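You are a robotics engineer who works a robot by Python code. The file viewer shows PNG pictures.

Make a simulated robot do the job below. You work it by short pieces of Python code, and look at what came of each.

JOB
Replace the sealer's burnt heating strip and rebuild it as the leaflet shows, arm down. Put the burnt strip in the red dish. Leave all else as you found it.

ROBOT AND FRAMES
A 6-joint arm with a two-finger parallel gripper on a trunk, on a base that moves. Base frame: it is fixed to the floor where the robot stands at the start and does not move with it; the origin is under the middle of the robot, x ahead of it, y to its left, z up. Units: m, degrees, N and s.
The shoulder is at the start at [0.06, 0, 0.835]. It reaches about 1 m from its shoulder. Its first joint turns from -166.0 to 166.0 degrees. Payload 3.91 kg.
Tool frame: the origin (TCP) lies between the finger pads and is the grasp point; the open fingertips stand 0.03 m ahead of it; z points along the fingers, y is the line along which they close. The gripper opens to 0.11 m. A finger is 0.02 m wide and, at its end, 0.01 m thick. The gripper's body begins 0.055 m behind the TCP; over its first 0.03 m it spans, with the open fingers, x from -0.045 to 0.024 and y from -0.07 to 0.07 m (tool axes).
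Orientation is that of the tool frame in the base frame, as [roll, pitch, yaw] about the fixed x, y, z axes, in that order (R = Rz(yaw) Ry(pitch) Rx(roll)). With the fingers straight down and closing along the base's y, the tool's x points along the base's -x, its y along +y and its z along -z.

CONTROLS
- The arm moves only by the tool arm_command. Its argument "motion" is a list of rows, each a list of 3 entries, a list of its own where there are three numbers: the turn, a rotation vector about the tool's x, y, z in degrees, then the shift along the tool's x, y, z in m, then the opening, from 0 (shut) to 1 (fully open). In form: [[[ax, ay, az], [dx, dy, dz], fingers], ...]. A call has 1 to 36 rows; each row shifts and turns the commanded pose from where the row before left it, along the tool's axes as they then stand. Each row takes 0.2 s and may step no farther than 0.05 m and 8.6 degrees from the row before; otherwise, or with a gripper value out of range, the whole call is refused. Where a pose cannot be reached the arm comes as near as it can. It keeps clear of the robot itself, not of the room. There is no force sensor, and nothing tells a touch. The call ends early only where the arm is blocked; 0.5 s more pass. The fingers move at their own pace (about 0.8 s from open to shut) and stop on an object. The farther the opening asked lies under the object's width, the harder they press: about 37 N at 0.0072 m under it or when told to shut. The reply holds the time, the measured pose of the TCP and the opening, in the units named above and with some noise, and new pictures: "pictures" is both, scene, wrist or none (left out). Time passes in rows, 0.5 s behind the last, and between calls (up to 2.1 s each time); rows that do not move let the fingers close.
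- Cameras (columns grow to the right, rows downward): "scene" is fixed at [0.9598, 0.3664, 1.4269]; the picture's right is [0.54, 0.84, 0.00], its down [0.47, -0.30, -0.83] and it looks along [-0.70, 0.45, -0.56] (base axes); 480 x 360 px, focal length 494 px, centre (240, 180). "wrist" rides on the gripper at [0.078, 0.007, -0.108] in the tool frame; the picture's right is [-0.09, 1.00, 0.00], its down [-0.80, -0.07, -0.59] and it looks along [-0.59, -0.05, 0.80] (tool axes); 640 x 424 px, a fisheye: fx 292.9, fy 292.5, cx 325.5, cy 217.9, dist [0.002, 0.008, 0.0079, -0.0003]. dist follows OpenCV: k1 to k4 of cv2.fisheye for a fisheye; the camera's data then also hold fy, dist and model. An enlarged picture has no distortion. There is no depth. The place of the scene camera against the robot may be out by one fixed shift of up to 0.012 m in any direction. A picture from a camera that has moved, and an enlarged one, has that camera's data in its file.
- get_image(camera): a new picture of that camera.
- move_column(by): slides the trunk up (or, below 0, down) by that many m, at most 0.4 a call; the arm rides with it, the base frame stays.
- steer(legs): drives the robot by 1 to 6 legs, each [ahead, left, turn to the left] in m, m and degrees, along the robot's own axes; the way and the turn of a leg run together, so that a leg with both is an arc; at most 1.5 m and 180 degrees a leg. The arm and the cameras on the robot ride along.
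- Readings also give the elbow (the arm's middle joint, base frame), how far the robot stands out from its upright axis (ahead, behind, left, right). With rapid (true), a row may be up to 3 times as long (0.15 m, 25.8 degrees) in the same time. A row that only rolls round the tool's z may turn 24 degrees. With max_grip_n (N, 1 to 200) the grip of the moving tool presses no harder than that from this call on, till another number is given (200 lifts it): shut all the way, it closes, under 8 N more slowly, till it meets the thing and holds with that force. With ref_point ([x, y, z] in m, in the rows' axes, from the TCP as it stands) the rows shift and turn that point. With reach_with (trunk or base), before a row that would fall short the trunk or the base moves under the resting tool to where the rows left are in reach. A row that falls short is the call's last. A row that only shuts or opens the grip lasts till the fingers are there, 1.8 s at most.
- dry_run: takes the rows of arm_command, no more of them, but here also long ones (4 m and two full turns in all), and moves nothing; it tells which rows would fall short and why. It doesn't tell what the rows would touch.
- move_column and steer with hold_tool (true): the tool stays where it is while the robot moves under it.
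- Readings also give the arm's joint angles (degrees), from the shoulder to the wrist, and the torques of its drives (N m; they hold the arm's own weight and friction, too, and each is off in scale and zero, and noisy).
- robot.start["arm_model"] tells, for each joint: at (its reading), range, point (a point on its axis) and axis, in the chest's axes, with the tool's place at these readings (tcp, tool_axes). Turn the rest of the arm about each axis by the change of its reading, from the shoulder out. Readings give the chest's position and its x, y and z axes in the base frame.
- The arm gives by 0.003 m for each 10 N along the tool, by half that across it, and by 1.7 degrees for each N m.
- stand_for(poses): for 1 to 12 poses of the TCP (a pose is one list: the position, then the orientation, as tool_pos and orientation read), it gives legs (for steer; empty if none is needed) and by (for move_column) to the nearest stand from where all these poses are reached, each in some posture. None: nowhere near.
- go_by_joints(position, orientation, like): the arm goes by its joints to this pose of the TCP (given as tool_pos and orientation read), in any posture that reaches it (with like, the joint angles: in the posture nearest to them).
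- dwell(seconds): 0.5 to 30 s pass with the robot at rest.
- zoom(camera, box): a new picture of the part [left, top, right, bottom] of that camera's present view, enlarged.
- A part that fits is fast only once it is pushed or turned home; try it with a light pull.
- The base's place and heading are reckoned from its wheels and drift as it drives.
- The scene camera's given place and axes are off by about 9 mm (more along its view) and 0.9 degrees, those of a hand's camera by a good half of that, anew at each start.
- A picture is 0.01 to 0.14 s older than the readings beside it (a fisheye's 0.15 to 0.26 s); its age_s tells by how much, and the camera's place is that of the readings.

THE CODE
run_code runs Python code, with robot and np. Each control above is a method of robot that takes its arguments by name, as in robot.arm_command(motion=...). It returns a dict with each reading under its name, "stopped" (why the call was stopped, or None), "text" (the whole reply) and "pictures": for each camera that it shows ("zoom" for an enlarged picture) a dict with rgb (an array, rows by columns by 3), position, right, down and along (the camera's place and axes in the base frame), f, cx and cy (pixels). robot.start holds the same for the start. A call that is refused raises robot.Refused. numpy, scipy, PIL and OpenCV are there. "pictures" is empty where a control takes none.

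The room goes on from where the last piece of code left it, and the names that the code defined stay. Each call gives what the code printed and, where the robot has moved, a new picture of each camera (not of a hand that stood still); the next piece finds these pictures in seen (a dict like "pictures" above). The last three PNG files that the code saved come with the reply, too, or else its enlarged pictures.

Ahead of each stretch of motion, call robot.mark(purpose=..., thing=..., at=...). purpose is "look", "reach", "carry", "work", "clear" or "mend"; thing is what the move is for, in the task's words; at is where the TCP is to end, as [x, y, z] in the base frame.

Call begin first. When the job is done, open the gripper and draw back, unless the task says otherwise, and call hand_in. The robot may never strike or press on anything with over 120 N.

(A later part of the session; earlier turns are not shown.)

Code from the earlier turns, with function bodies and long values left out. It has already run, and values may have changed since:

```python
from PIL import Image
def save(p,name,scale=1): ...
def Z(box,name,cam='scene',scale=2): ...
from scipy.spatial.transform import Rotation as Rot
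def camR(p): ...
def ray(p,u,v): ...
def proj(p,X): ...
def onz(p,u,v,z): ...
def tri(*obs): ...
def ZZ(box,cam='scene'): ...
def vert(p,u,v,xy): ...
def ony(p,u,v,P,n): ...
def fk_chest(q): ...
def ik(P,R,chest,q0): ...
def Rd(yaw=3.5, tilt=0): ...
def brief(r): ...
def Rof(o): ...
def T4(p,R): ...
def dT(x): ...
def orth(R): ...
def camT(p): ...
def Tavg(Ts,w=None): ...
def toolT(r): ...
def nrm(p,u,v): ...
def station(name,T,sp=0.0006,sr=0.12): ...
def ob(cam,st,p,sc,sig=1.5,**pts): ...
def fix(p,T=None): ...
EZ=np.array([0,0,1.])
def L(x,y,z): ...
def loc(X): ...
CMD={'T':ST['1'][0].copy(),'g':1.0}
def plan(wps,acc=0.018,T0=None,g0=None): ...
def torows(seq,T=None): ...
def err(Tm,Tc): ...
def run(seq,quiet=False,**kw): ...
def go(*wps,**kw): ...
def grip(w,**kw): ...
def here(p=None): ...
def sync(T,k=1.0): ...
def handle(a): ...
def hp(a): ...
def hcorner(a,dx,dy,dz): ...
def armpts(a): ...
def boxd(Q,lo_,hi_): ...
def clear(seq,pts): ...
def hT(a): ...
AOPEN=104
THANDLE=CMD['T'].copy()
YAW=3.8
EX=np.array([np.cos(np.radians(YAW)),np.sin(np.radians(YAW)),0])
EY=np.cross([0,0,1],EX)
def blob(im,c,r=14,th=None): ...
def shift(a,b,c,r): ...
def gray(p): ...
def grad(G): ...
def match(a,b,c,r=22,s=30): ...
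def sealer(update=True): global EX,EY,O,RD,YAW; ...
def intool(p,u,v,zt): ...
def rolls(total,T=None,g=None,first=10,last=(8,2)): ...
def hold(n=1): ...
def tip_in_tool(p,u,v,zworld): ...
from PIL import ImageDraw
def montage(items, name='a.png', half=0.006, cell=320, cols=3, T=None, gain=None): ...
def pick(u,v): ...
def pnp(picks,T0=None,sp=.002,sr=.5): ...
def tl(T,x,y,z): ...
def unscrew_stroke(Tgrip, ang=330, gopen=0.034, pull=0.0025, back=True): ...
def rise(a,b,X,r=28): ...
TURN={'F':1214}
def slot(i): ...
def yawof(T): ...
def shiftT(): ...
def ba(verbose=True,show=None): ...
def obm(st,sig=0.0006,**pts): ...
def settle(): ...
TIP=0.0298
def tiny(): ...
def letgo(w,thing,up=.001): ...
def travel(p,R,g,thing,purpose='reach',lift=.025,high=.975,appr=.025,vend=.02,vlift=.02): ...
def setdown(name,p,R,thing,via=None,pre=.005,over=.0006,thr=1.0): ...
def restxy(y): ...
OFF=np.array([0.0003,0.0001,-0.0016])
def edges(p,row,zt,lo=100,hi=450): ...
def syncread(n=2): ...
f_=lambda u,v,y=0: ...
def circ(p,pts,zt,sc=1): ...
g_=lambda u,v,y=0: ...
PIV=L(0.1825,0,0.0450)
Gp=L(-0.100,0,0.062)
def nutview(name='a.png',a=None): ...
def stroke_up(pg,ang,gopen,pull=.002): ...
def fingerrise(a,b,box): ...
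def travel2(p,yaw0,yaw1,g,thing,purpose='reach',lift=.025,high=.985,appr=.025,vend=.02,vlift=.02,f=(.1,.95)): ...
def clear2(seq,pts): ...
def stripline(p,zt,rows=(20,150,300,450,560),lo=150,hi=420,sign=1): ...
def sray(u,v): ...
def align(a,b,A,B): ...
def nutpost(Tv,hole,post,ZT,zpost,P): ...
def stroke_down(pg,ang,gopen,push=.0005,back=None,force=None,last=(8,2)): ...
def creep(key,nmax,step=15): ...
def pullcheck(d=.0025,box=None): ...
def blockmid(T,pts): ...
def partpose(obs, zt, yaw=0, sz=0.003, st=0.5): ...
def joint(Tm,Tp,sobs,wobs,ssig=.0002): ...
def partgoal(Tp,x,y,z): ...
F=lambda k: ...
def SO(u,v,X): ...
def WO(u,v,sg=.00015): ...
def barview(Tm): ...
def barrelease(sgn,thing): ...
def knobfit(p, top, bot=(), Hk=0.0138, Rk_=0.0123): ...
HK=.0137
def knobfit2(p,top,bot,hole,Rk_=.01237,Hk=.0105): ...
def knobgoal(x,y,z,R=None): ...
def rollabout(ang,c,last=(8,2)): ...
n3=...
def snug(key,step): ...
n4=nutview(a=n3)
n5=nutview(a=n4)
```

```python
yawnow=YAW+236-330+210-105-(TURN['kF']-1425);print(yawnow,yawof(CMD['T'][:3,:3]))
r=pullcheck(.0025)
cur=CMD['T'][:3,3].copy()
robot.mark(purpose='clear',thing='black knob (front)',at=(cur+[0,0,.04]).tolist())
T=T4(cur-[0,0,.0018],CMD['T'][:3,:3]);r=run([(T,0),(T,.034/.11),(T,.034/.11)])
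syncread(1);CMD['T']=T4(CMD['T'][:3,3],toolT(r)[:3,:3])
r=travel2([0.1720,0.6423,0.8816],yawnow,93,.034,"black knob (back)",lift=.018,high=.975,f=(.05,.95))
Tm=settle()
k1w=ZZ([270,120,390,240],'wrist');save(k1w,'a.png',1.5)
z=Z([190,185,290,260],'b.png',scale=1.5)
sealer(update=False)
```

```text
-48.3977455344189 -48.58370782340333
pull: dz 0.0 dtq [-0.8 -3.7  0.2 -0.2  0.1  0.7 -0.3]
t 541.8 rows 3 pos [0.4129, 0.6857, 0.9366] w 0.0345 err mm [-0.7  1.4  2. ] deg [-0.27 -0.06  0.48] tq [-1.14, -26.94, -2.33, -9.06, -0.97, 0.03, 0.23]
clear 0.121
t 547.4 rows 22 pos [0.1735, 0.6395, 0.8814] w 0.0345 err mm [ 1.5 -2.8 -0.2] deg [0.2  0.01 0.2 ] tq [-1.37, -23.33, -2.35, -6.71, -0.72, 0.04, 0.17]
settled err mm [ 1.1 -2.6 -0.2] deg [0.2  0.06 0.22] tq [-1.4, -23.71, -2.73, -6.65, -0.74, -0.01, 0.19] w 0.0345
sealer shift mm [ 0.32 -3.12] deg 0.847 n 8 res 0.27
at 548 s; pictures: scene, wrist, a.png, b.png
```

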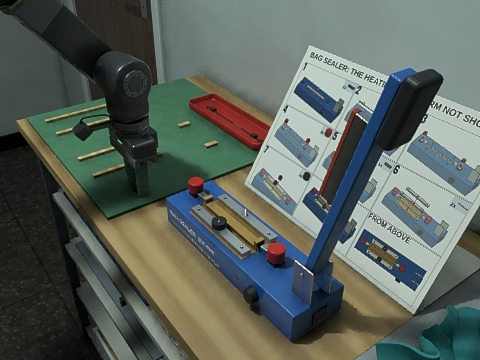

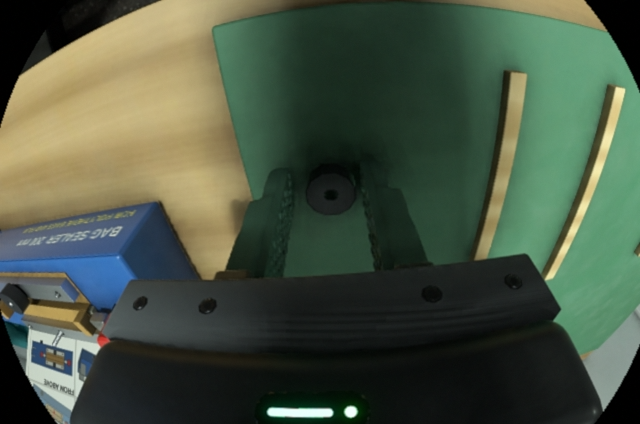

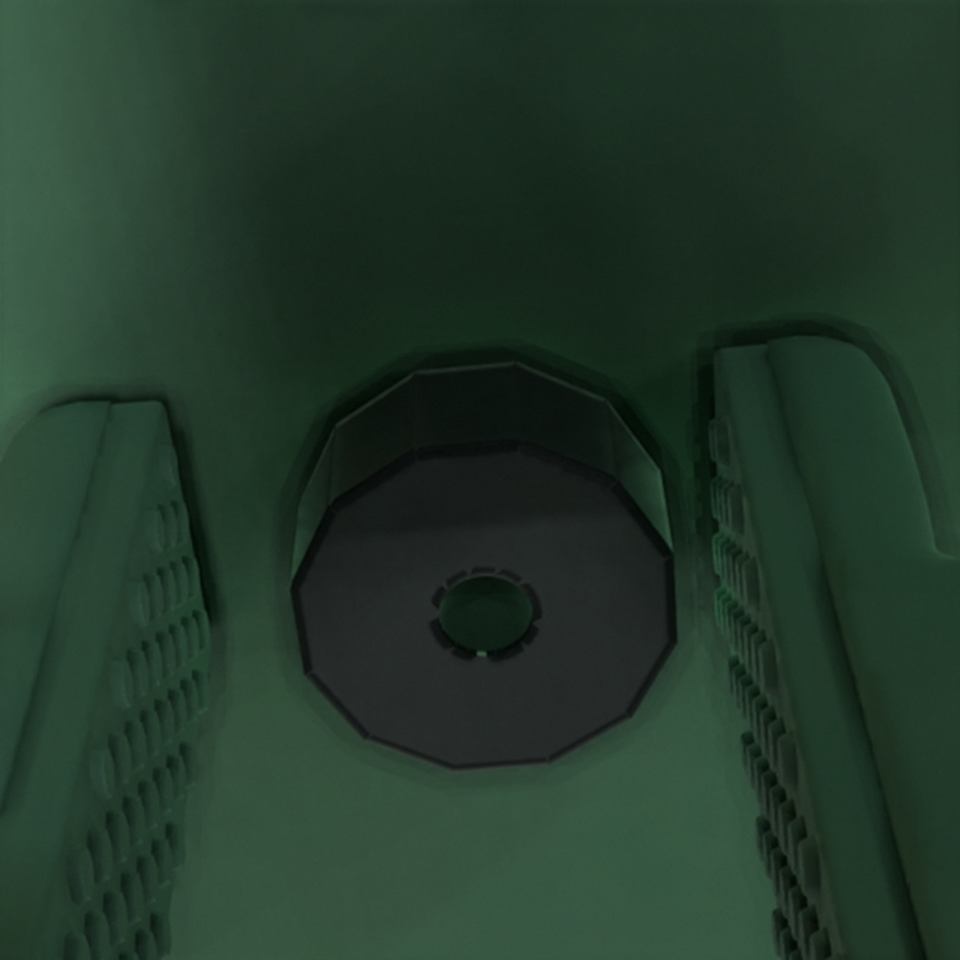

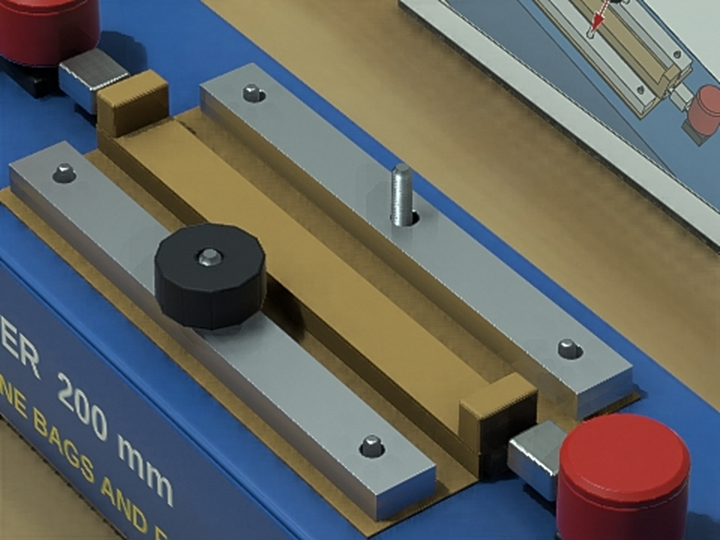

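```python
top=[(414,447),(521,441),(616,480),(675,557),(677,641),(632,717),(551,762),(455,769),(367,738),(304,672),(291,589),(330,505)];bot=[(415,372),(516,363),(607,401),(336,425)]
kx=knobfit2(k1w,top,bot,(486,614))
robot.mark(purpose='reach',thing='black knob (back)',at=tl(Tm,kx[0],kx[1],0).tolist())
Tg=CMD['T']@T4([kx[0]*.8,kx[1]*.9,0],np.eye(3))
r=run([(Tg,CMD['g']),(Tg,0)])
assert .0225<r['gripper_width']<.0245
CMD['T']=T4(CMD['T'][:3,3]+(Tm[:3,3]-np.array([0.1720,0.6423,0.8816])),CMD['T'][:3,:3])
ph_=L(0,.027,.0233+.002+HK+kx[2])-OFF
r=travel2(ph_,93,YAW+236,None,"black knob (back)",purpose='carry',lift=.012,high=.975,appr=.01,vend=.006,f=(.05,.97))
print(r['joint angles'])
Tm=settle();Tt=T4(Tm[:3,3]+OFF,Tm[:3,:3])
k1w=ZZ([270,120,390,240],'wrist');save(k1w,'b.png',1.5)
montage([('w',F(k)) for k in('pinFL','pinBL','studF','pinFR','pinBR')]+[('w',L(.11,0,.0286))],T=Tt,half=.007)
```

```text
hole@17.2 [-0.89  2.05] centre mm [-0.54  2.06 16.6 ] phase 14.8 H 10.49 rms 0.57
t 548.9 rows 2 pos [0.1713, 0.6411, 0.8819] w 0.0234 err mm [ 1.2 -1.5  0.3] deg [0.1  0.01 0.2 ] tq [-1.38, -23.93, -2.23, -6.49, -0.74, 0.06, 0.17]
clear 0.12
t 554.5 rows 23 pos [0.4094, 0.7417, 0.9531] w 0.023 err mm [-0.1  2.7  0.9] deg [0.14 0.04 0.1 ] tq [-1.3, -29.75, -2.5, -9.79, -1.22, -0.02, 0.19]
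[-75.9, 49.7, 0.0, 67.5, 0.1, 62.6, -164.9]
settled err mm [-0.1  2.5  0.9] deg [0.1  0.06 0.13] tq [-1.13, -29.43, -2.5, -9.73, -1.1, -0.06, 0.17] w 0.023
at 555 s; pictures: scene, wrist, b.png, a.png
```

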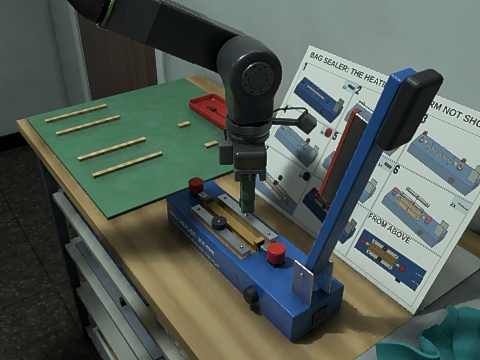

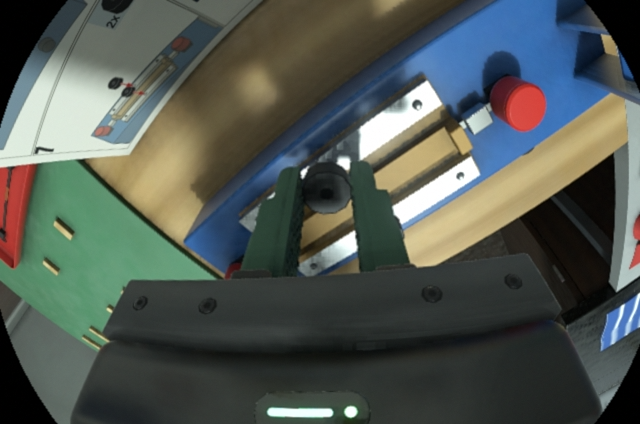

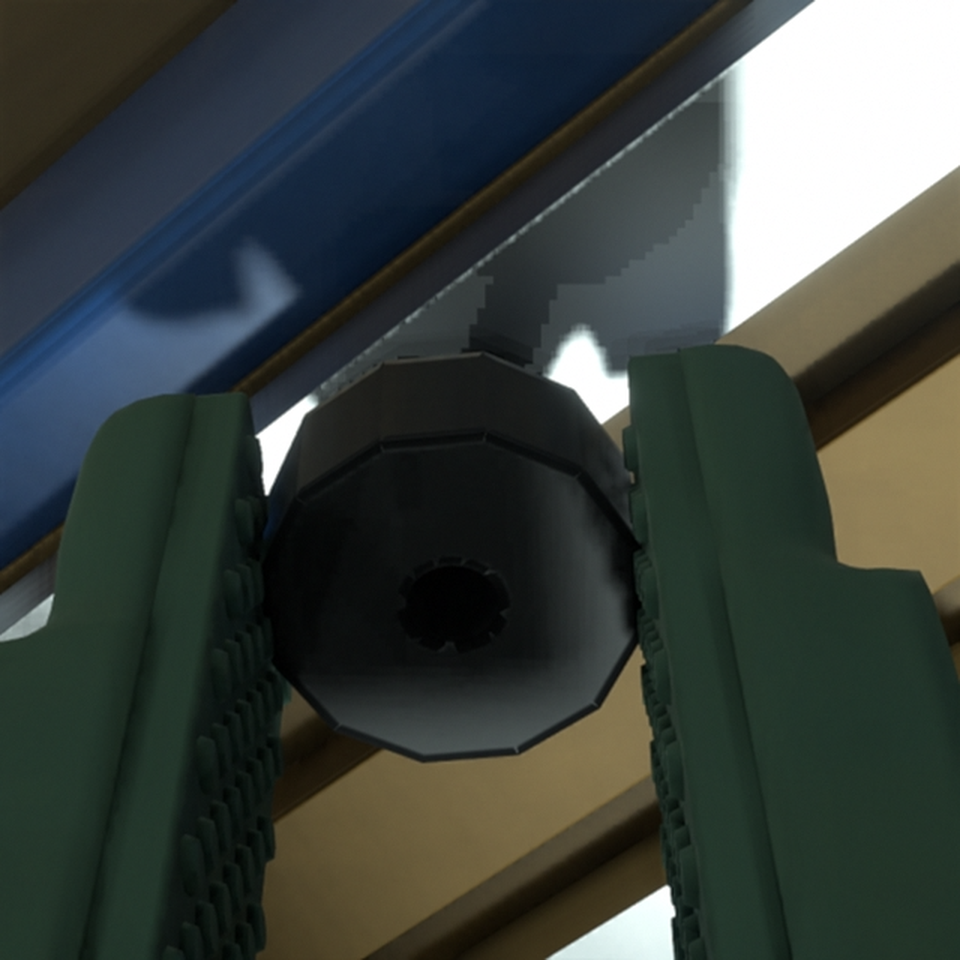

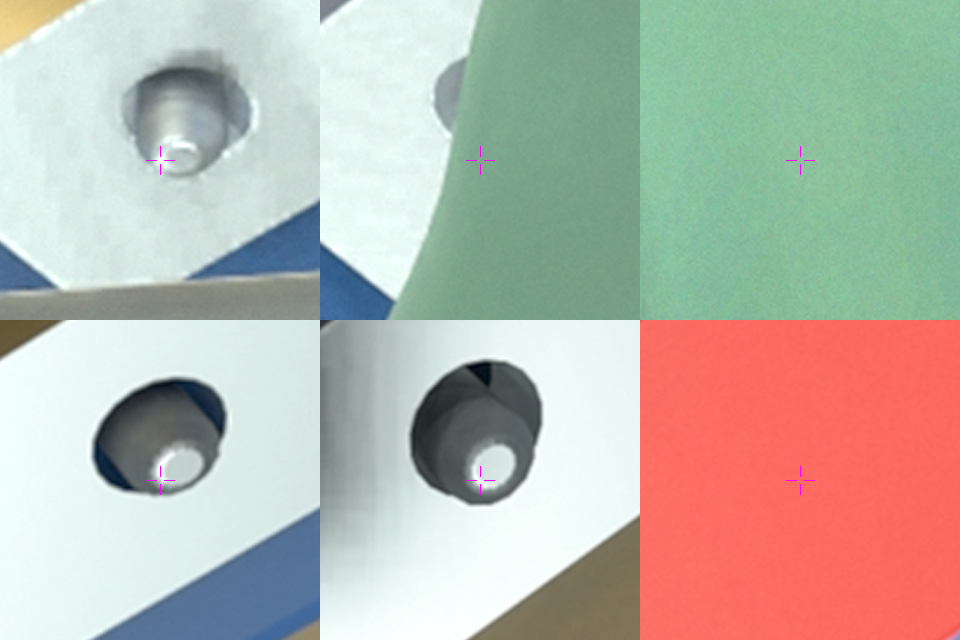

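```python
Tq=pnp([(180,158),(181,467),(492,467)],Tt,sp=.002,sr=.2)
top=[(380,441),(485,433),(581,471),(599,708),(519,754),(423,760),(335,728),(298,499)];bot=[(382,360),(482,352),(572,389)]
kx=knobfit2(k1w,top,bot,(453,605))
KC=np.array([kx[0],kx[1],kx[2]+.0137])
print('knob bottom local',(loc(tl(Tq,*KC))*1e3).round(2));tiny()
```

```text
pnp - cmd: mm [-0.7  -0.05 -0.19] deg [ 0.04 -0.01 -0.23] res(0.1mm) [0.1 0.4 0.4]
  tcp loc mm [-0.64 29.48 56.31]
hole@17.2 [-0.02  0.03] centre mm [-0.54 -0.04 17.99] phase 14.6 H 11.2 rms 0.49
knob bottom local [-1.   29.13 24.61]
at 555 s; pictures: a.png
```

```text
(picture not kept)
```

```python
KC=np.array([-.0003,0,.0176+.0137]);CMD['T']=Tq.copy();Rk=Rd(YAW+236)
robot.mark(purpose='carry',thing='black knob (back)',at=(knobgoal(0,.027,.0117)-OFF).tolist())
r=go(dict(p=knobgoal(0,.027,.0250),R=Rk,v=.003))
Tm=settle();Tt=CMD['T']
montage([('w',F(k)) for k in('pinFL','pinFR','pinBR')],T=Tt,half=.007)
```

```text
t 555.6 rows 1 pos [0.4096, 0.7389, 0.9525] w 0.023 err mm [-0.3 -0.5  1.2] deg [-0.04  0.14  0.7 ] tq [-1.07, -29.87, -2.21, -9.36, -1.11, -0.07, 0.15]
settled err mm [ 0.  -1.3  1.2] deg [-0.01  0.1   0.69] tq [-1.5, -28.91, -2.62, -9.88, -1.11, -0.03, 0.23] w 0.023
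at 556 s; pictures: scene, wrist, a.png
```

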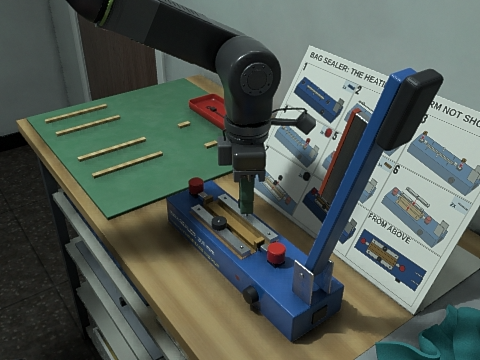

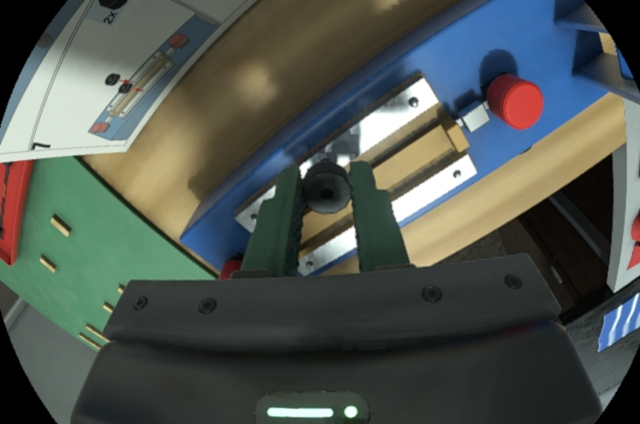

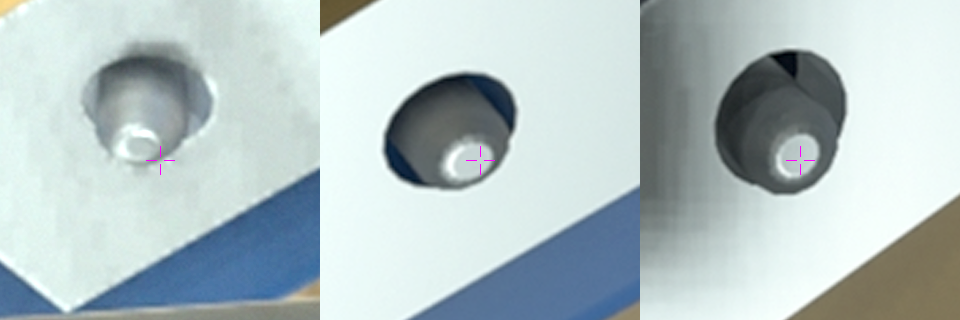

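```python
Tq=pnp([(140,147),(470,160),(800,156)],T4(Tt[:3,3],Rd(YAW+236.4)),sp=.002,sr=.25)
e=loc(tl(Tq,*KC));print('knob bottom',(e*1e3).round(2))
assert np.hypot(e[0],e[1]-.027)<.0012
CMD['T']=Tq.copy();Rk=Tq[:3,:3]
r0=CMD['r'];xy=(e[0]*.3,.027+(e[1]-.027)*.3)
r=go(dict(p=knobgoal(*xy,.0235),v=.002,r=.0005),dict(p=knobgoal(*xy,.0200),v=.002))
d=np.array(r['joint torques'])-r0['joint torques'];print(d.round(1))
if d[1]+d[3]<1.8:
    for zz in(.0120,.0108):
        r=go(dict(p=knobgoal(*xy,zz),v=.003));d=np.array(r['joint torques'])-r0['joint torques'];print(zz,d.round(1))
        if d[1]+d[3]>1.8: break
n1=nutview()
```

```text
pnp - cmd: mm [-0.08 -0.51  0.2 ] deg [-0.03 -0.02  0.04] res(0.1mm) [0.  0.1 0.1]
  tcp loc mm [ 0.05 26.74 56.5 ]
knob bottom [-0.11 26.48 25.2 ]
t 557.2 rows 3 pos [0.4107, 0.7388, 0.9467] w 0.023 err mm [ 0.8 -0.4  0.4] deg [-0.01  0.16  0.26] tq [-1.9, -29.51, -2.44, -9.43, -1.12, -0.06, 0.24]
[-0.4 -0.6  0.2  0.5 -0.  -0.   0. ]
t 557.9 rows 3 pos [0.4106, 0.74, 0.9406] w 0.023 err mm [0.7 0.8 2.3] deg [-0.06  0.07  0.26] tq [-1.67, -28.86, -2.46, -9.7, -0.7, -0.38, 0.08]
0.012 [-0.2  0.1  0.2  0.2  0.4 -0.4 -0.2]
t 558.3 rows 1 pos [0.4106, 0.7399, 0.9406] w 0.023 err mm [0.7 0.7 3.5] deg [-0.06  0.07  0.26] tq [-1.79, -25.81, -2.65, -8.83, -0.48, -0.13, 0.2]
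0.0108 [-0.3  3.1 -0.   1.1  0.6 -0.1 -0. ]
at 558 s; pictures: scene, wrist, a.png
```

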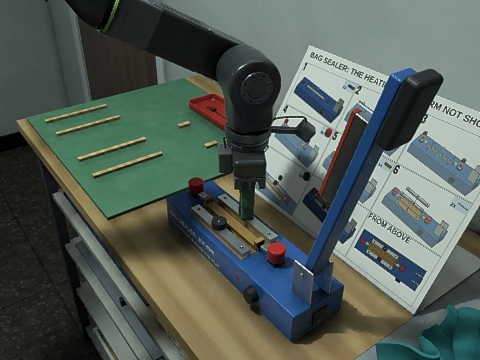

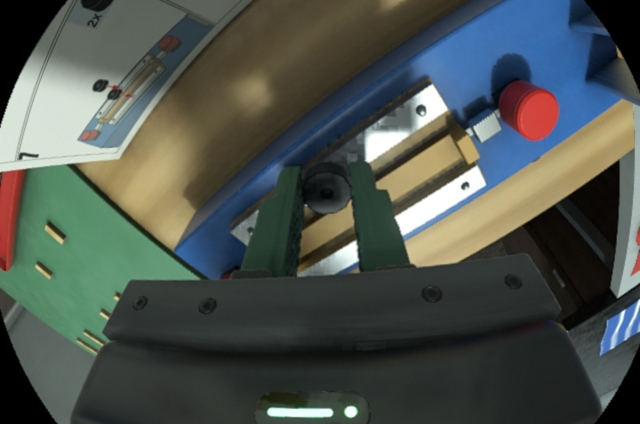

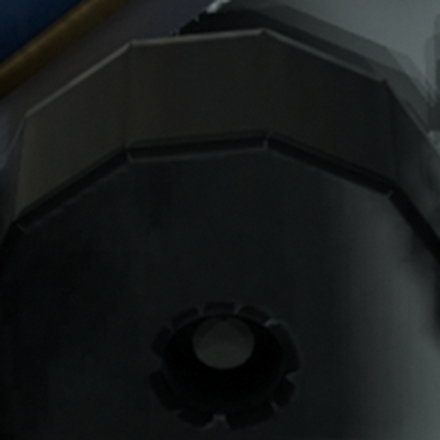

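```python
robot.mark(purpose='work',thing='black knob (back)',at=list(CMD['r']['tool_pos']))
r=rollabout(330,KC);TURN['kB']=330
n2=nutview(a=n1)
```

```text
t 562.1 pos [0.4094, 0.7401, 0.9387] w 0.023 err [-0.3  0.8  1.6] [0.13 0.02 0.16] tq [0.46, -27.46, -2.75, -8.31, -1.3, 0.26, 0.2] q7 164.5 None
at 562 s; pictures: scene, wrist, a.png
```

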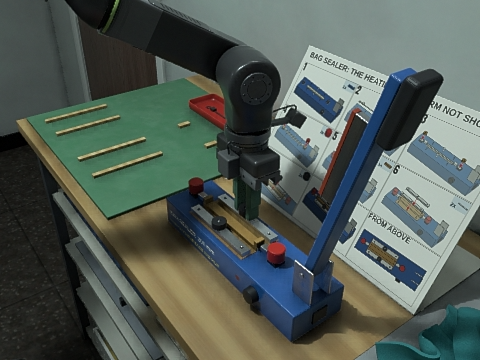

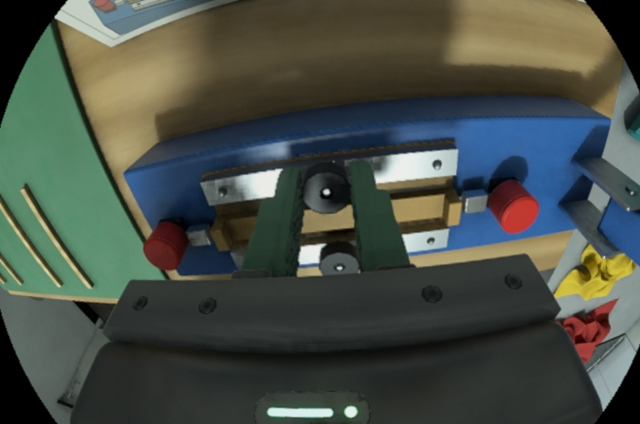

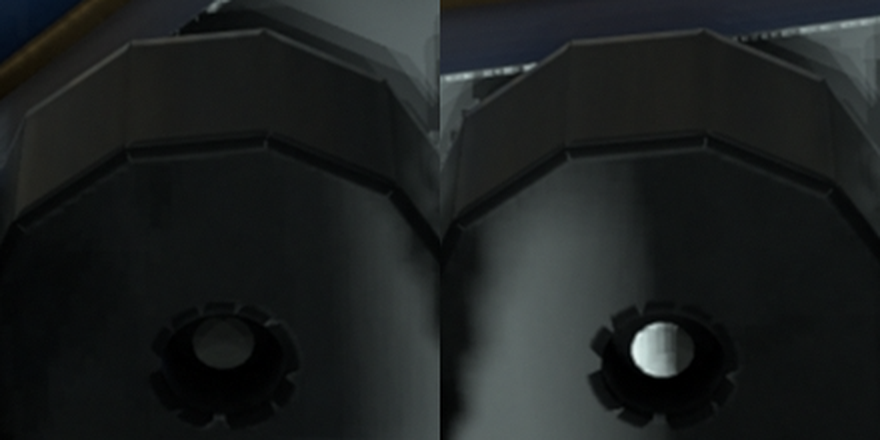

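```python
pg=tl(CMD['T'],KC[0],KC[1],0)+[0,0,.0004]
print(loc(pg)*1e3)
for i in range(3):
    a,r0,r=stroke_down(pg,330,.031);TURN['kB']+=330
    pg=pg-[0,0,.0007]
    if r['joint torques'][6]>.33 or r['gripper_width']>r0['gripper_width']+.0003: break
n3=nutview(a=a);print(TURN['kB'])
```

```text
[-0.0424 26.8588 42.5   ]
z [0.4103, 0.7395, 0.9404] [0.4099, 0.7386, 0.9375] w 0.023 0.023 tq [-2.11, -29.52, -2.23, -9.6, -1.02, -0.16, 0.2] [-1.6, -29.58, -2.66, -9.75, -1.18, 0.11, 0.14] q7 164.7 yaw err -0.04
z [0.4101, 0.7382, 0.9374] [0.4106, 0.7382, 0.9364] w 0.0234 0.0231 tq [-0.22, -29.83, -2.33, -9.07, -1.32, -0.11, 0.24] [-0.17, -30.3, -2.61, -9.67, -1.36, 0.14, 0.17] q7 164.4 yaw err 0.36
z [0.4108, 0.7382, 0.9366] [0.4092, 0.7402, 0.9355] w 0.0235 0.0231 tq [-0.44, -29.69, -2.37, -9.02, -1.39, -0.05, 0.14] [-1.67, -29.8, -2.74, -9.45, -0.91, -0.05, 0.15] q7 164.3 yaw err 0.36
1320
at 589 s; pictures: scene, wrist, a.png
```

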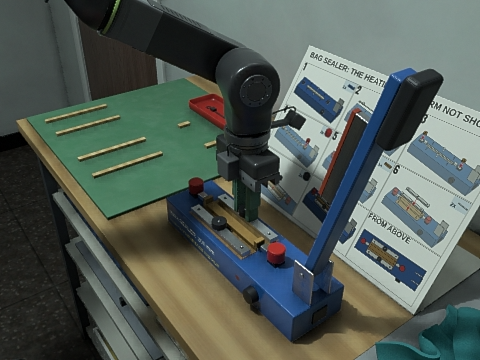

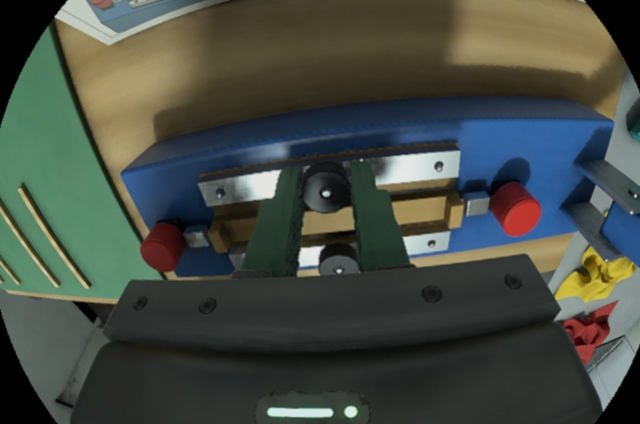

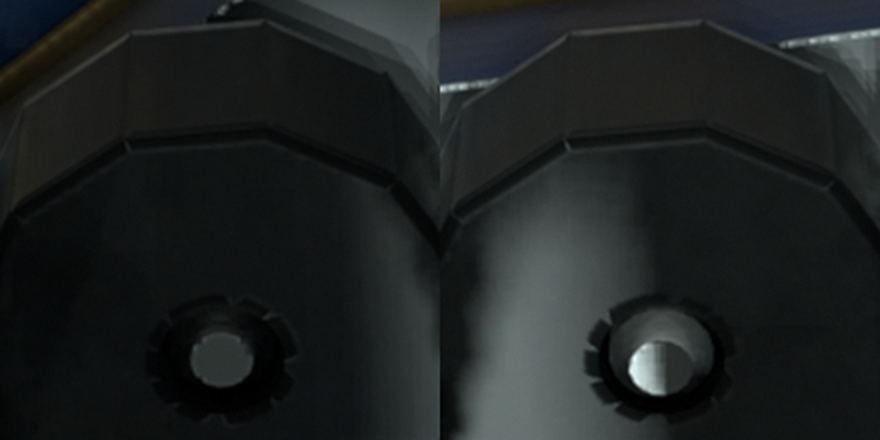

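```python
a,r0,r=stroke_down(pg,140,.031,back=240,push=.0003,last=(10,6,2));TURN['kB']+=140
for i in range(3):
    if r['joint torques'][6]>.48 or r['gripper_width']>r0['gripper_width']+.0004: break
    r=snug('kB',14)
n3=nutview(a=a)
```

```text
z [0.4094, 0.7402, 0.9359] [0.4091, 0.7401, 0.9356] w 0.0234 0.0233 tq [-1.3, -30.78, -2.66, -9.39, -1.15, -0.31, 0.2] [0.71, -29.49, -2.4, -8.81, -1.42, 0.65, 0.36] q7 63.9 yaw err 0.66
1474 w 0.0231 tq7 0.46 yaw err 1.16 q7 77.3
1488 w 0.0232 tq7 0.47 yaw err 0.96 q7 91.7
1502 w 0.0238 tq7 0.46 yaw err 0.96 q7 105.7
at 597 s; pictures: scene, wrist, a.png
```

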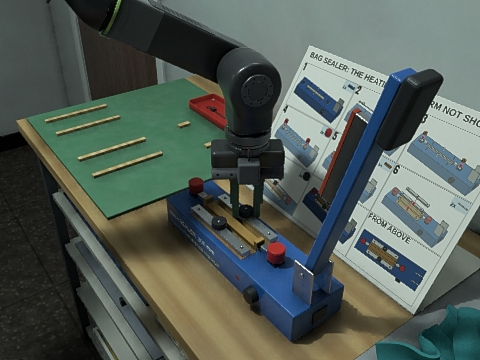

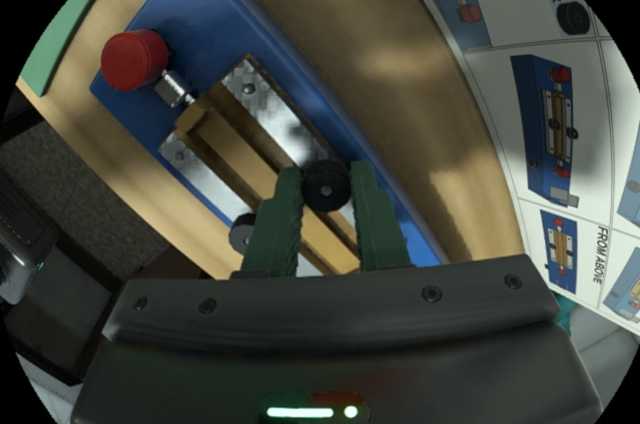

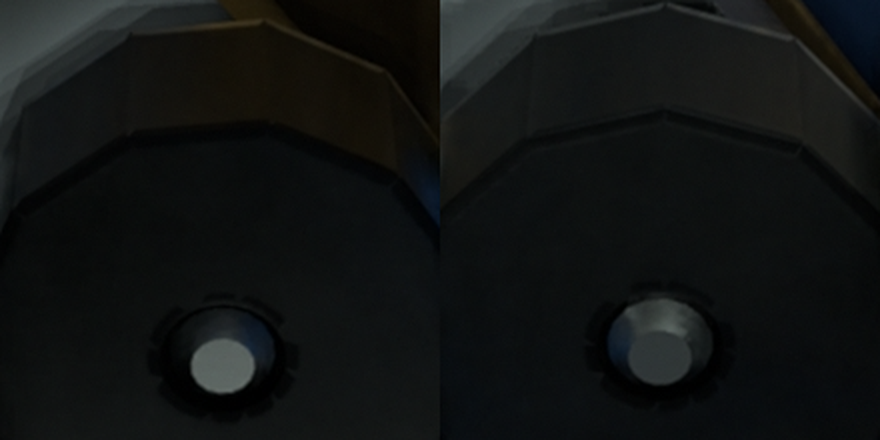

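```python
print(PIV,Gp,L(.1825,0,.045),L(-.1,0,.062),AOPEN)
sealer()
PIV=L(.1825,0,.045);Gp=L(-.1,0,.062)
z=ZZ([350,50,470,170]);zf=fix(z)
im=Image.fromarray(np.asarray(z['rgb']).astype('uint8')).resize((z['rgb'].shape[1]*2,z['rgb'].shape[0]*2),Image.LANCZOS);im=Image.fromarray((255*(np.asarray(im)/255)**.7).astype('uint8'));d=ImageDraw.Draw(im)
for dx in(-.039,.039):
    for dy in(-.02,.02):
        for dz in(-.009,.009):
            u,v=proj(zf,hcorner(104,dx,dy,dz))[0]*2+.5;d.ellipse([u-3,v-3,u+3,v+3],outline=(255,0,255))
im.save('a.png')
ch=np.array(CMD['r']['chest position']);q=np.array([-60,40,0,60,0,60,60.])
for t104,t0 in((-14,55),(-5,50),(5,50),(15,50)):
    print(t104,t0)
    for a in(104,90,70,50,25,0):
        t=t104+(t0-t104)*(104-a)/104;q,e=ik(handle(a),Rd(YAW,t),ch,q);print('  ',a,round(t),q.round(0),round(e,2))
```

```text
[0.5942 0.7271 0.94  ] [0.3126 0.7045 0.957 ] [0.5939 0.7268 0.94  ] [0.3123 0.7042 0.957 ] 104
sealer shift mm [ 0.43 -3.13] deg 0.85 n 8 res 0.39
-14 55
   104 -14 [-51.  62.   0.   2.  11. 115.  53.] 4.29
   90 -5 [-57.  57.   0.   9.   4. 115.  55.] 0.67
   70 9 [-68.  41.   0.  43.  -8.  93.  63.] 0.0
   50 22 [-80.  33.   0.  66. -22.  76.  80.] 0.0
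   25 38 [-93.  36.   0.  86. -43.  65. 110.] 0.0
   0 55 [-99.  50.   0.  95. -65.  64. 141.] 0.0
-5 50
   104 -5 [-53.  62.   0.   2.   4. 114.  50.] 2.71
   90 2 [-59.  55.   0.  14.  -2. 110.  54.] 0.0
   70 13 [-70.  39.   0.  46. -12.  89.  64.] 0.0
   50 24 [-81.  33.   0.  67. -24.  75.  81.] 0.0
   25 37 [-93.  36.   0.  86. -42.  64. 109.] 0.0
   0 50 [-98.  49.   0.  95. -61.  61. 137.] 0.0
5 50
   104 5 [-55.  63.   0.   2.  -4. 110.  49.] 0.99
   90 11 [-61.  50.   0.  24.  -9.  99.  55.] 0.0
   70 20 [-71.  38.   0.  51. -18.  84.  67.] 0.0
   50 28 [-82.  33.   0.  70. -29.  73.  85.] 0.0
   25 39 [-93.  36.   0.  86. -44.  65. 111.] 0.0
   0 50 [-98.  49.   0.  95. -61.  61. 137.] 0.0
15 50
   104 15 [-57.  59.   0.  12. -12. 100.  50.] 0.0
   90 20 [-63.  47.   0.  34. -17.  89.  57.] 0.0
   70 26 [-73.  36.   0.  55. -25.  79.  71.] 0.0
   50 33 [-83.  32.   0.  72. -34.  72.  89.] 0.0
   25 42 [-94.  36.   0.  87. -47.  65. 113.] 0.0
   0 50 [-98.  49.   0.  95. -61.  61. 137.] 0.0
at 597 s; pictures: a.png
```

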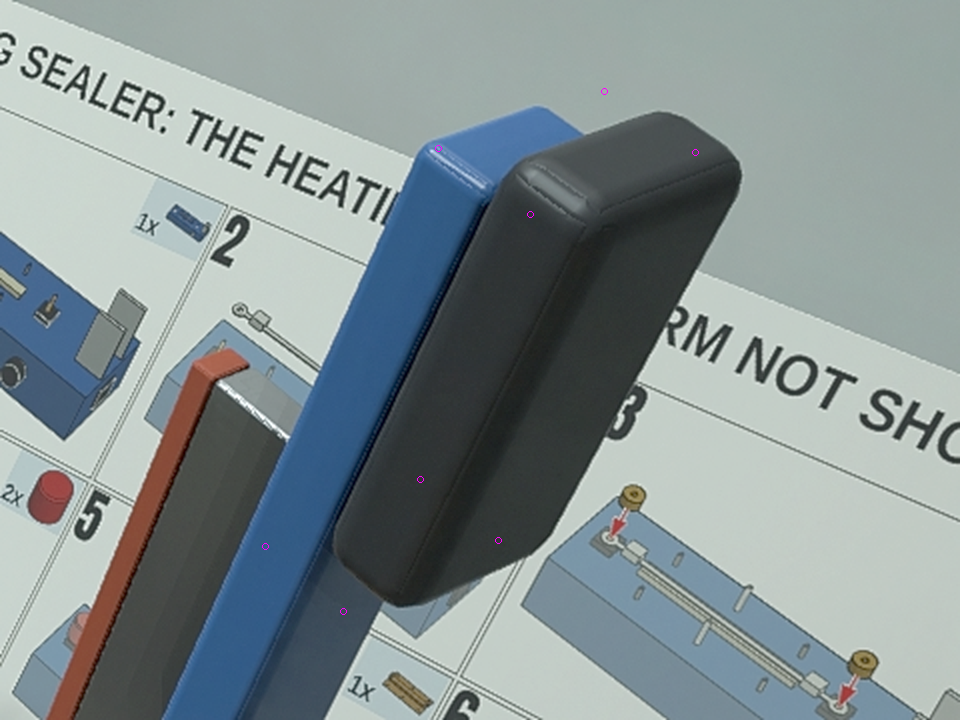

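```python
A1=104.6;TL1=26;TL0=56
def hpose(a,t,back=.005):
    R=Rd(YAW,t);return T4(handle(a)-R[:,2]*back,R)
Tg=hpose(A1,TL1);print(Tg[:3,3],THANDLE[:3,3],handle(104))
cur=CMD['T'][:3,3].copy();yn=yawof(CMD['T'][:3,:3]);print(yn)
pre=tl(Tg,0,0,-.085)
def appr(cur):
    return plan([dict(p=cur+[0,0,.022],v=.02,r=.004,g=.034),dict(p=cur+[.01,0,.12],R=Rd(yn*.6+YAW*.4,6),r=.06,g=.05),dict(p=pre+[-.075,-.006,-.005],R=Rd(YAW,TL1-2),r=.06,g=.07),dict(p=pre,R=Tg[:3,:3],r=.03,v=.04),dict(p=Tg[:3,3],v=.02)],g0=.034/.11)
seq=appr(cur);print(len(seq),clear2(seq,armpts(A1)))
def fingerclear(seq,pts):
    out=[]
    for T,g in seq:
        Q=(pts-T[:3,3])@T[:3,:3];h=g*.055
        out.append(min(boxd(Q,[-.011,h,-.055],[.011,h+.018,.03]),boxd(Q,[-.011,-h-.018,-.055],[.011,-h,.03])))
    return np.array(out).round(3)
print(fingerclear(seq,armpts(A1)))
tilt=lambda a:TL1+(TL0-TL1)*min(1,(A1-a)/45)
arc=[(hpose(a,tilt(a)),0) for a in np.linspace(A1,0,22)]
print([clear2([s_],armpts(a))[0] for s_,a in zip(arc,np.linspace(A1,0,22))])
q=np.array(CMD['r']['joint angles'])
for T,g in seq[::2]+arc[::2]:
    q,e=ik(T[:3,3],T[:3,:3],ch,q);print(q.round(0),round(e,2))
print(robot.dry_run(motion=torows(seq+arc[2::2]))['text']);tiny()
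```

```text
[0.6791 0.7338 1.2136] [0.6737 0.7318 1.2191] [0.6785 0.7337 1.21  ]
-30.95935153329822
15 [0.133 0.135 0.134 0.135 0.128 0.118 0.116 0.122 0.125 0.122 0.101 0.075 0.056 0.036 0.022]
[0.152 0.148 0.154 0.146 0.125 0.111 0.098 0.084 0.08  0.052 0.026 0.015 0.015 0.015 0.015]
[np.float64(0.022), np.float64(0.022), np.float64(0.022), np.float64(0.022), np.float64(0.022), np.float64(0.021), np.float64(0.021), np.float64(0.021), np.float64(0.02), np.float64(0.02), np.float64(0.019), np.float64(0.019), np.float64(0.019), np.float64(0.019), np.float64(0.02), np.float64(0.019), np.float64(0.019), np.float64(0.019), np.float64(0.019), np.float64(0.02), np.float64(0.021), np.float64(0.022)]
[-76.  50.   0.  68.  -0.  63. 107.] 0.0
[-76.  45.   0.  64.  -4.  71.  99.] 0.0
[-75.  42.   0.  58. -10.  80.  88.] 0.0
[-72.  40.   0.  49. -16.  86.  76.] 0.0
[-68.  42.   0.  36. -20.  92.  63.] 0.0
[-63.  50.   0.  21. -22.  95.  53.] 0.0
[-61.  51.   0.  24. -21.  90.  53.] 0.0
[-60.  52.   0.  27. -21.  86.  54.] 0.0
[-60.  52.   0.  27. -21.  86.  54.] 0.0
[-65.  44.   0.  42. -29.  77.  62.] 0.0
[-70.  39.   0.  55. -37.  72.  73.] 0.0
[-75.  35.   0.  66. -47.  69.  84.] 0.0
[-81.  33.   0.  75. -56.  68.  97.] 0.0
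[-86.  33.   0.  81. -61.  70. 106.] 0.0
[-90.  34.   0.  85. -61.  71. 113.] 0.0
[-94.  36.   0.  88. -61.  71. 119.] 0.0
[-97.  39.   0.  91. -62.  70. 126.] 0.0
[-99.  43.   0.  93. -63.  69. 132.] 0.0
[-100.   48.    0.   95.  -64.   67.  138.] 0.0
every row is in reach
at 597 s; pictures: scene, wrist, a.png
```

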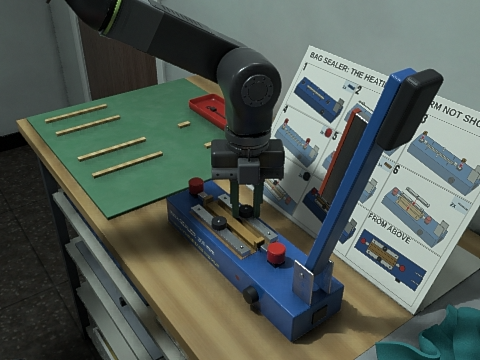

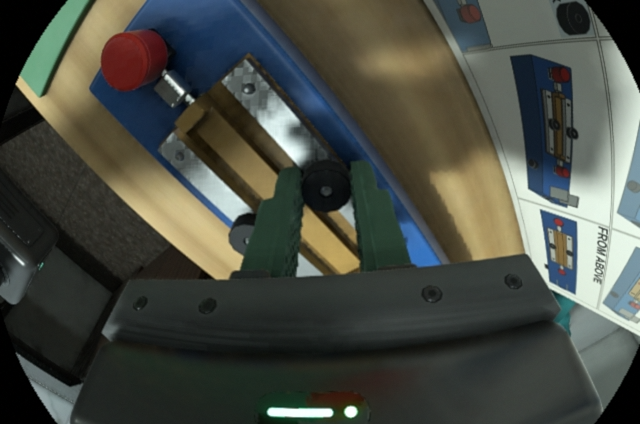

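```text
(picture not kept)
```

```python
r=pullcheck(.0025)
cur=CMD['T'][:3,3].copy()
robot.mark(purpose='clear',thing='black knob (back)',at=(cur+[0,0,.03]).tolist())
T=T4(cur-[0,0,.0018],CMD['T'][:3,:3]);r=run([(T,0),(T,.034/.11),(T,.034/.11)])
syncread(1)
robot.mark(purpose='reach',thing="sealer's arm handle",at=Tg[:3,3].tolist())
seq=appr(CMD['T'][:3,3].copy());assert clear2(seq,armpts(A1)).min()>.015
r=run(seq)
Tm=settle()
k1w=ZZ([200,60,460,320],'wrist');save(k1w,'a.png',1.3)
z=Z([180,170,300,275],'b.png',scale=1.6)
```

```text
pull: dz 0.0 dtq [-1.1 -4.3  0.1 -0.4 -0.5  0.2  0. ]
t 598.9 rows 3 pos [0.4089, 0.7404, 0.936] w 0.0336 err mm [-0.8  1.4  0.2] deg [-0.25 -0.05  0.46] tq [-0.89, -29.87, -2.7, -8.75, -1.01, -0.07, 0.18]
t 602.9 rows 15 pos [0.6807, 0.7304, 1.2124] w 0.0698 err mm [ 1.6 -3.4 -1.2] deg [ 0.43  0.23 -0.23] tq [-1.48, -32.84, -2.49, -11.51, -1.68, -0.41, 0.19]
settled err mm [ 2.1 -3.5 -0.6] deg [ 0.46  0.26 -0.19] tq [-0.89, -32.63, -2.72, -11.88, -1.63, -0.29, 0.18] w 0.0698
at 603 s; pictures: scene, wrist, a.png, b.png
```

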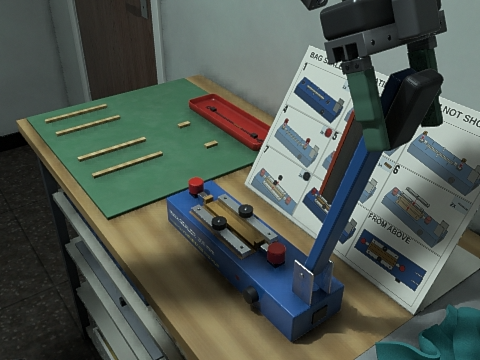

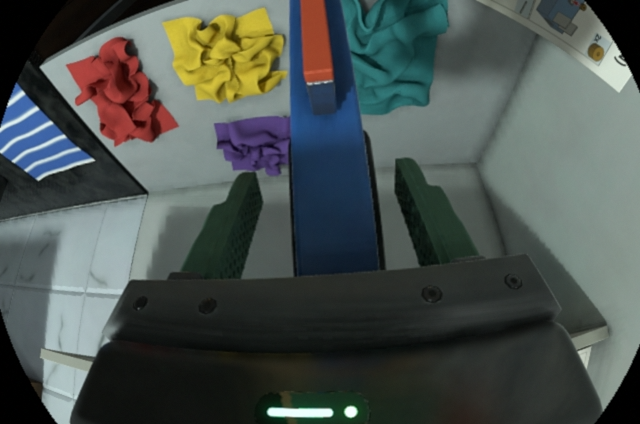

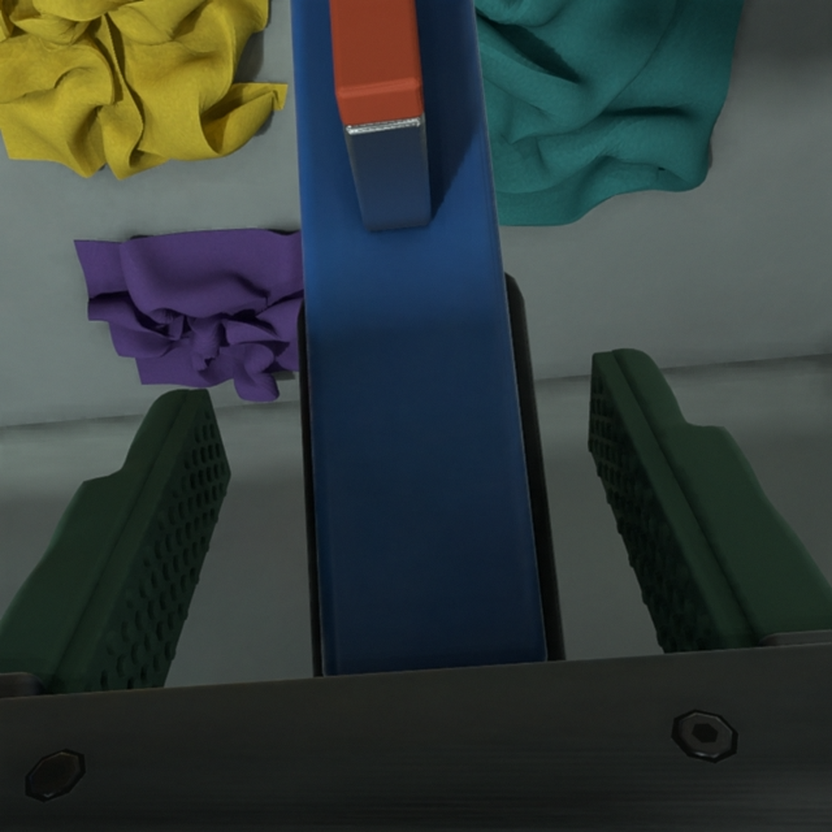

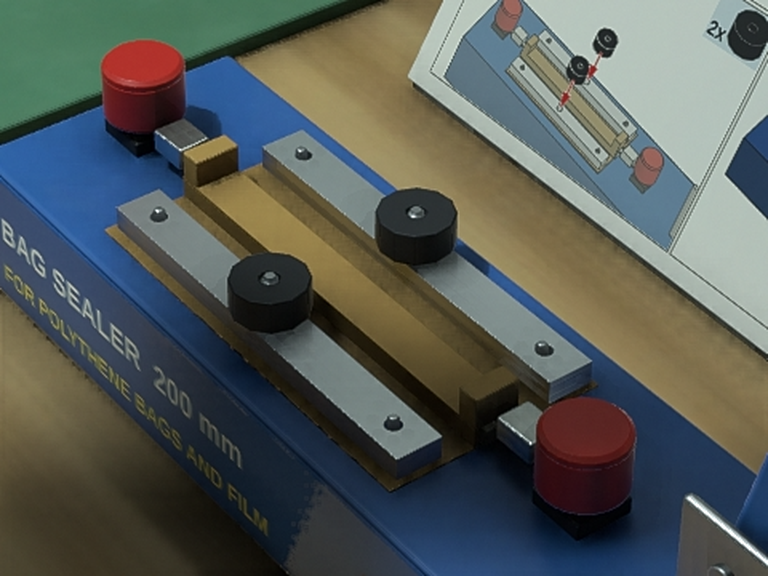

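```python
Ta=T4(Tm[:3,3]+OFF,Tm[:3,:3]);n_=Rot.from_rotvec(EY*np.radians(A1)).apply(EZ);u_=Rot.from_rotvec(EY*np.radians(A1)).apply(EX)
def onplane(u,v,dz):
    o,d=ray(fix(k1w,Ta),u/1.3,v/1.3);P0=hcorner(A1,0,0,dz);X=o+d*((P0-o)@n_)/(d@n_);Y=X-handle(A1)
    return np.array([Y@u_,Y@EY,Y@n_])*1e3,((X-Ta[:3,3])@Ta[:3,:3]*1e3)
for nm,pts,dz in(('handle',[(300,340),(527,320),(305,500),(547,490),(313,670),(564,650)],-.005),('beam',[(298,150),(489,140),(307,340),(511,320),(323,660),(546,650)],-.022),('pad',[(339,97),(420,92)],-.047)):
    for p_ in pts: a,b=onplane(*p_,dz);print(nm,a.round(1),b.round(1))
print(CMD['r']['chest position'],ch,CMD['r']['joint angles']);tiny()
```

```text
handle [ 26.9 -18.3  -5. ] [ 22.1 -14.9  19.2]
handle [26.3 19.1 -5. ] [21.9 22.5 19.1]
handle [ -0.6 -18.7  -5. ] [  4.3 -15.1  -1.6]
handle [-2.4 19.1 -5. ] [ 3.3 22.7 -2.8]
handle [-27.  -18.6  -5. ] [-12.8 -14.8 -21.8]
handle [-26.8  18.8  -5. ] [-12.5  22.6 -21.4]
beam [ 49.4 -14.2 -22. ] [ 49.7 -11.1  25.5]
beam [ 47.3  14.4 -22. ] [48.5 17.6 24. ]
beam [ 18.2 -14.2 -22. ] [ 29.4 -10.8   1.7]
beam [ 18.1  14.6 -22. ] [29.6 18.   1.8]
beam [-26.6 -14.1 -22. ] [  0.4 -10.3 -32.5]
beam [-27.5  14.3 -22. ] [  0.   18.2 -33. ]
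pad [ 35.6  -4.8 -47. ] [59.8 -1.6 -1.2]
pad [ 35.    4.5 -47. ] [59.5  7.7 -1.6]
[0.1422, 0.1815, 1.0523] [0.1396 0.1825 1.0522] [-59.4, 51.3, 0.0, 28.1, -20.6, 85.0, 53.9]
at 603 s; pictures: a.png
```

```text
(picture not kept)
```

```python
A1=105.3;CMD['T']=Ta.copy()
tilt=lambda a:TL1+(TL0-TL1)*min(1,(A1-a)/42)
Tg=hpose(A1,TL1,.004)
robot.mark(purpose='reach',thing="sealer's arm handle",at=(Tg[:3,3]-OFF).tolist())
r=run([(Tg,.055/.11),(Tg,0)],max_grip_n=30);r0=r
assert .037<r['gripper_width']<.043
robot.mark(purpose='work',thing="sealer's arm",at=(handle(0)-OFF).tolist())
angs=A1-np.cumsum([1,2.5,4,5,5,5,5,5,5,5,5,4,2.5,1]);print(angs)
r=run([(hpose(a,tilt(a),.004),0) for a in angs])
print(np.round(np.array(r['joint torques'])-r0['joint torques'],1))
sealer(update=False)
z=Z([180,40,440,340],'b.png',scale=1.6)
```

```text
t 604.9 rows 2 pos [0.6824, 0.7346, 1.2138] w 0.0399 err mm [-0.4  0.5  2.2] deg [-0.   -0.   -0.05] tq [-0.78, -33.08, -2.4, -11.04, -1.69, 0.08, 0.09]
[104.3 101.8  97.8  92.8  87.8  82.8  77.8  72.8  67.8  62.8  57.8  53.8  51.3  50.3]
t 608.1 rows 14 pos [0.4243, 0.712, 1.1731] w 0.0399 err mm [ 0.5 -1.   2.6] deg [ 0.15 -1.79  0.05] tq [-5.16, -20.46, -2.49, -9.31, 0.49, -0.05, 0.13]
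[-4.4 12.6 -0.1  1.7  2.2 -0.1  0. ]
sealer shift mm [-0.56 -3.31] deg 0.8 n 9 res 4.01
at 608 s; pictures: scene, wrist, b.png
```

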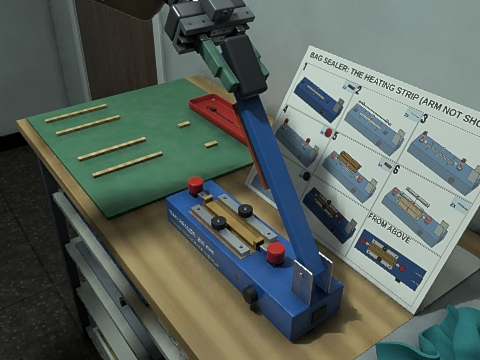

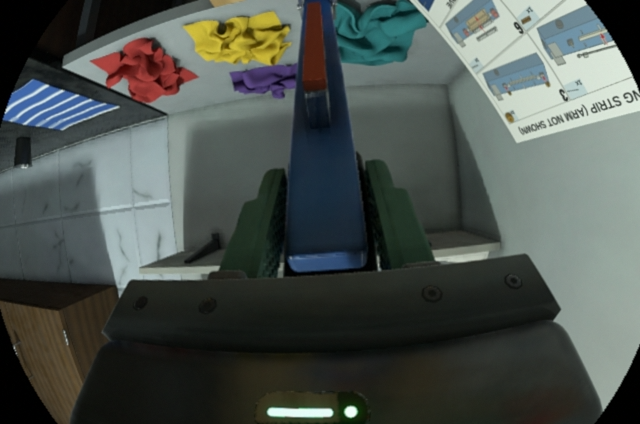

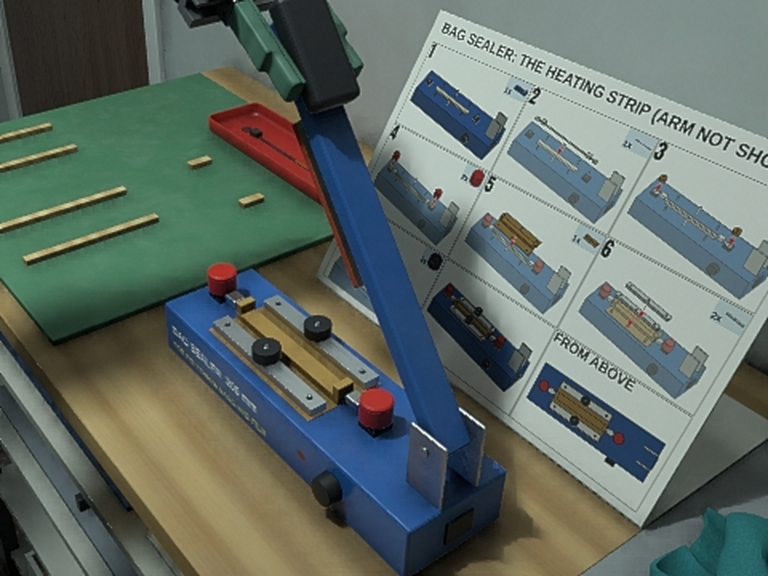

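```python
Tm=toolT(CMD['r']);Ta=T4(Tm[:3,3]+OFF,Tm[:3,:3])
z=ZZ([195,10,295,110]);zf=fix(z)
def overlay(z,zf,a,name,T=None):
    im=Image.fromarray(np.asarray(z['rgb']).astype('uint8')).resize((z['rgb'].shape[1]*2,z['rgb'].shape[0]*2),Image.LANCZOS);im=Image.fromarray((255*(np.asarray(im)/255)**.7).astype('uint8'));d=ImageDraw.Draw(im)
    for dx in(-.039,.039):
        for dy in(-.02,.02):
            for dz in(-.009,.009):
                u,v=proj(zf,hcorner(a,dx,dy,dz))[0]*2+.5;d.ellipse([u-3,v-3,u+3,v+3],outline=(255,0,255))
    if T is not None:
        for x in(-.01,.01):
            for y in(-.02,-.03):
                u,v=proj(zf,tl(T,x,y,TIP))[0]*2+.5;d.ellipse([u-3,v-3,u+3,v+3],outline=(255,255,0))
    im.save(name)
overlay(z,zf,50.3,'a.png',Ta)
k2w=ZZ([240,130,420,310],'wrist');save(k2w,'b.png',1.2)
print(proj(fix(k2w,Ta),[hcorner(50.3,-.036,y,-.023) for y in(-.015,.015)])*1.2)
```

```text
[[173.5442 534.5167]
 [563.4914 506.9451]]
at 608 s; pictures: a.png, b.png
```

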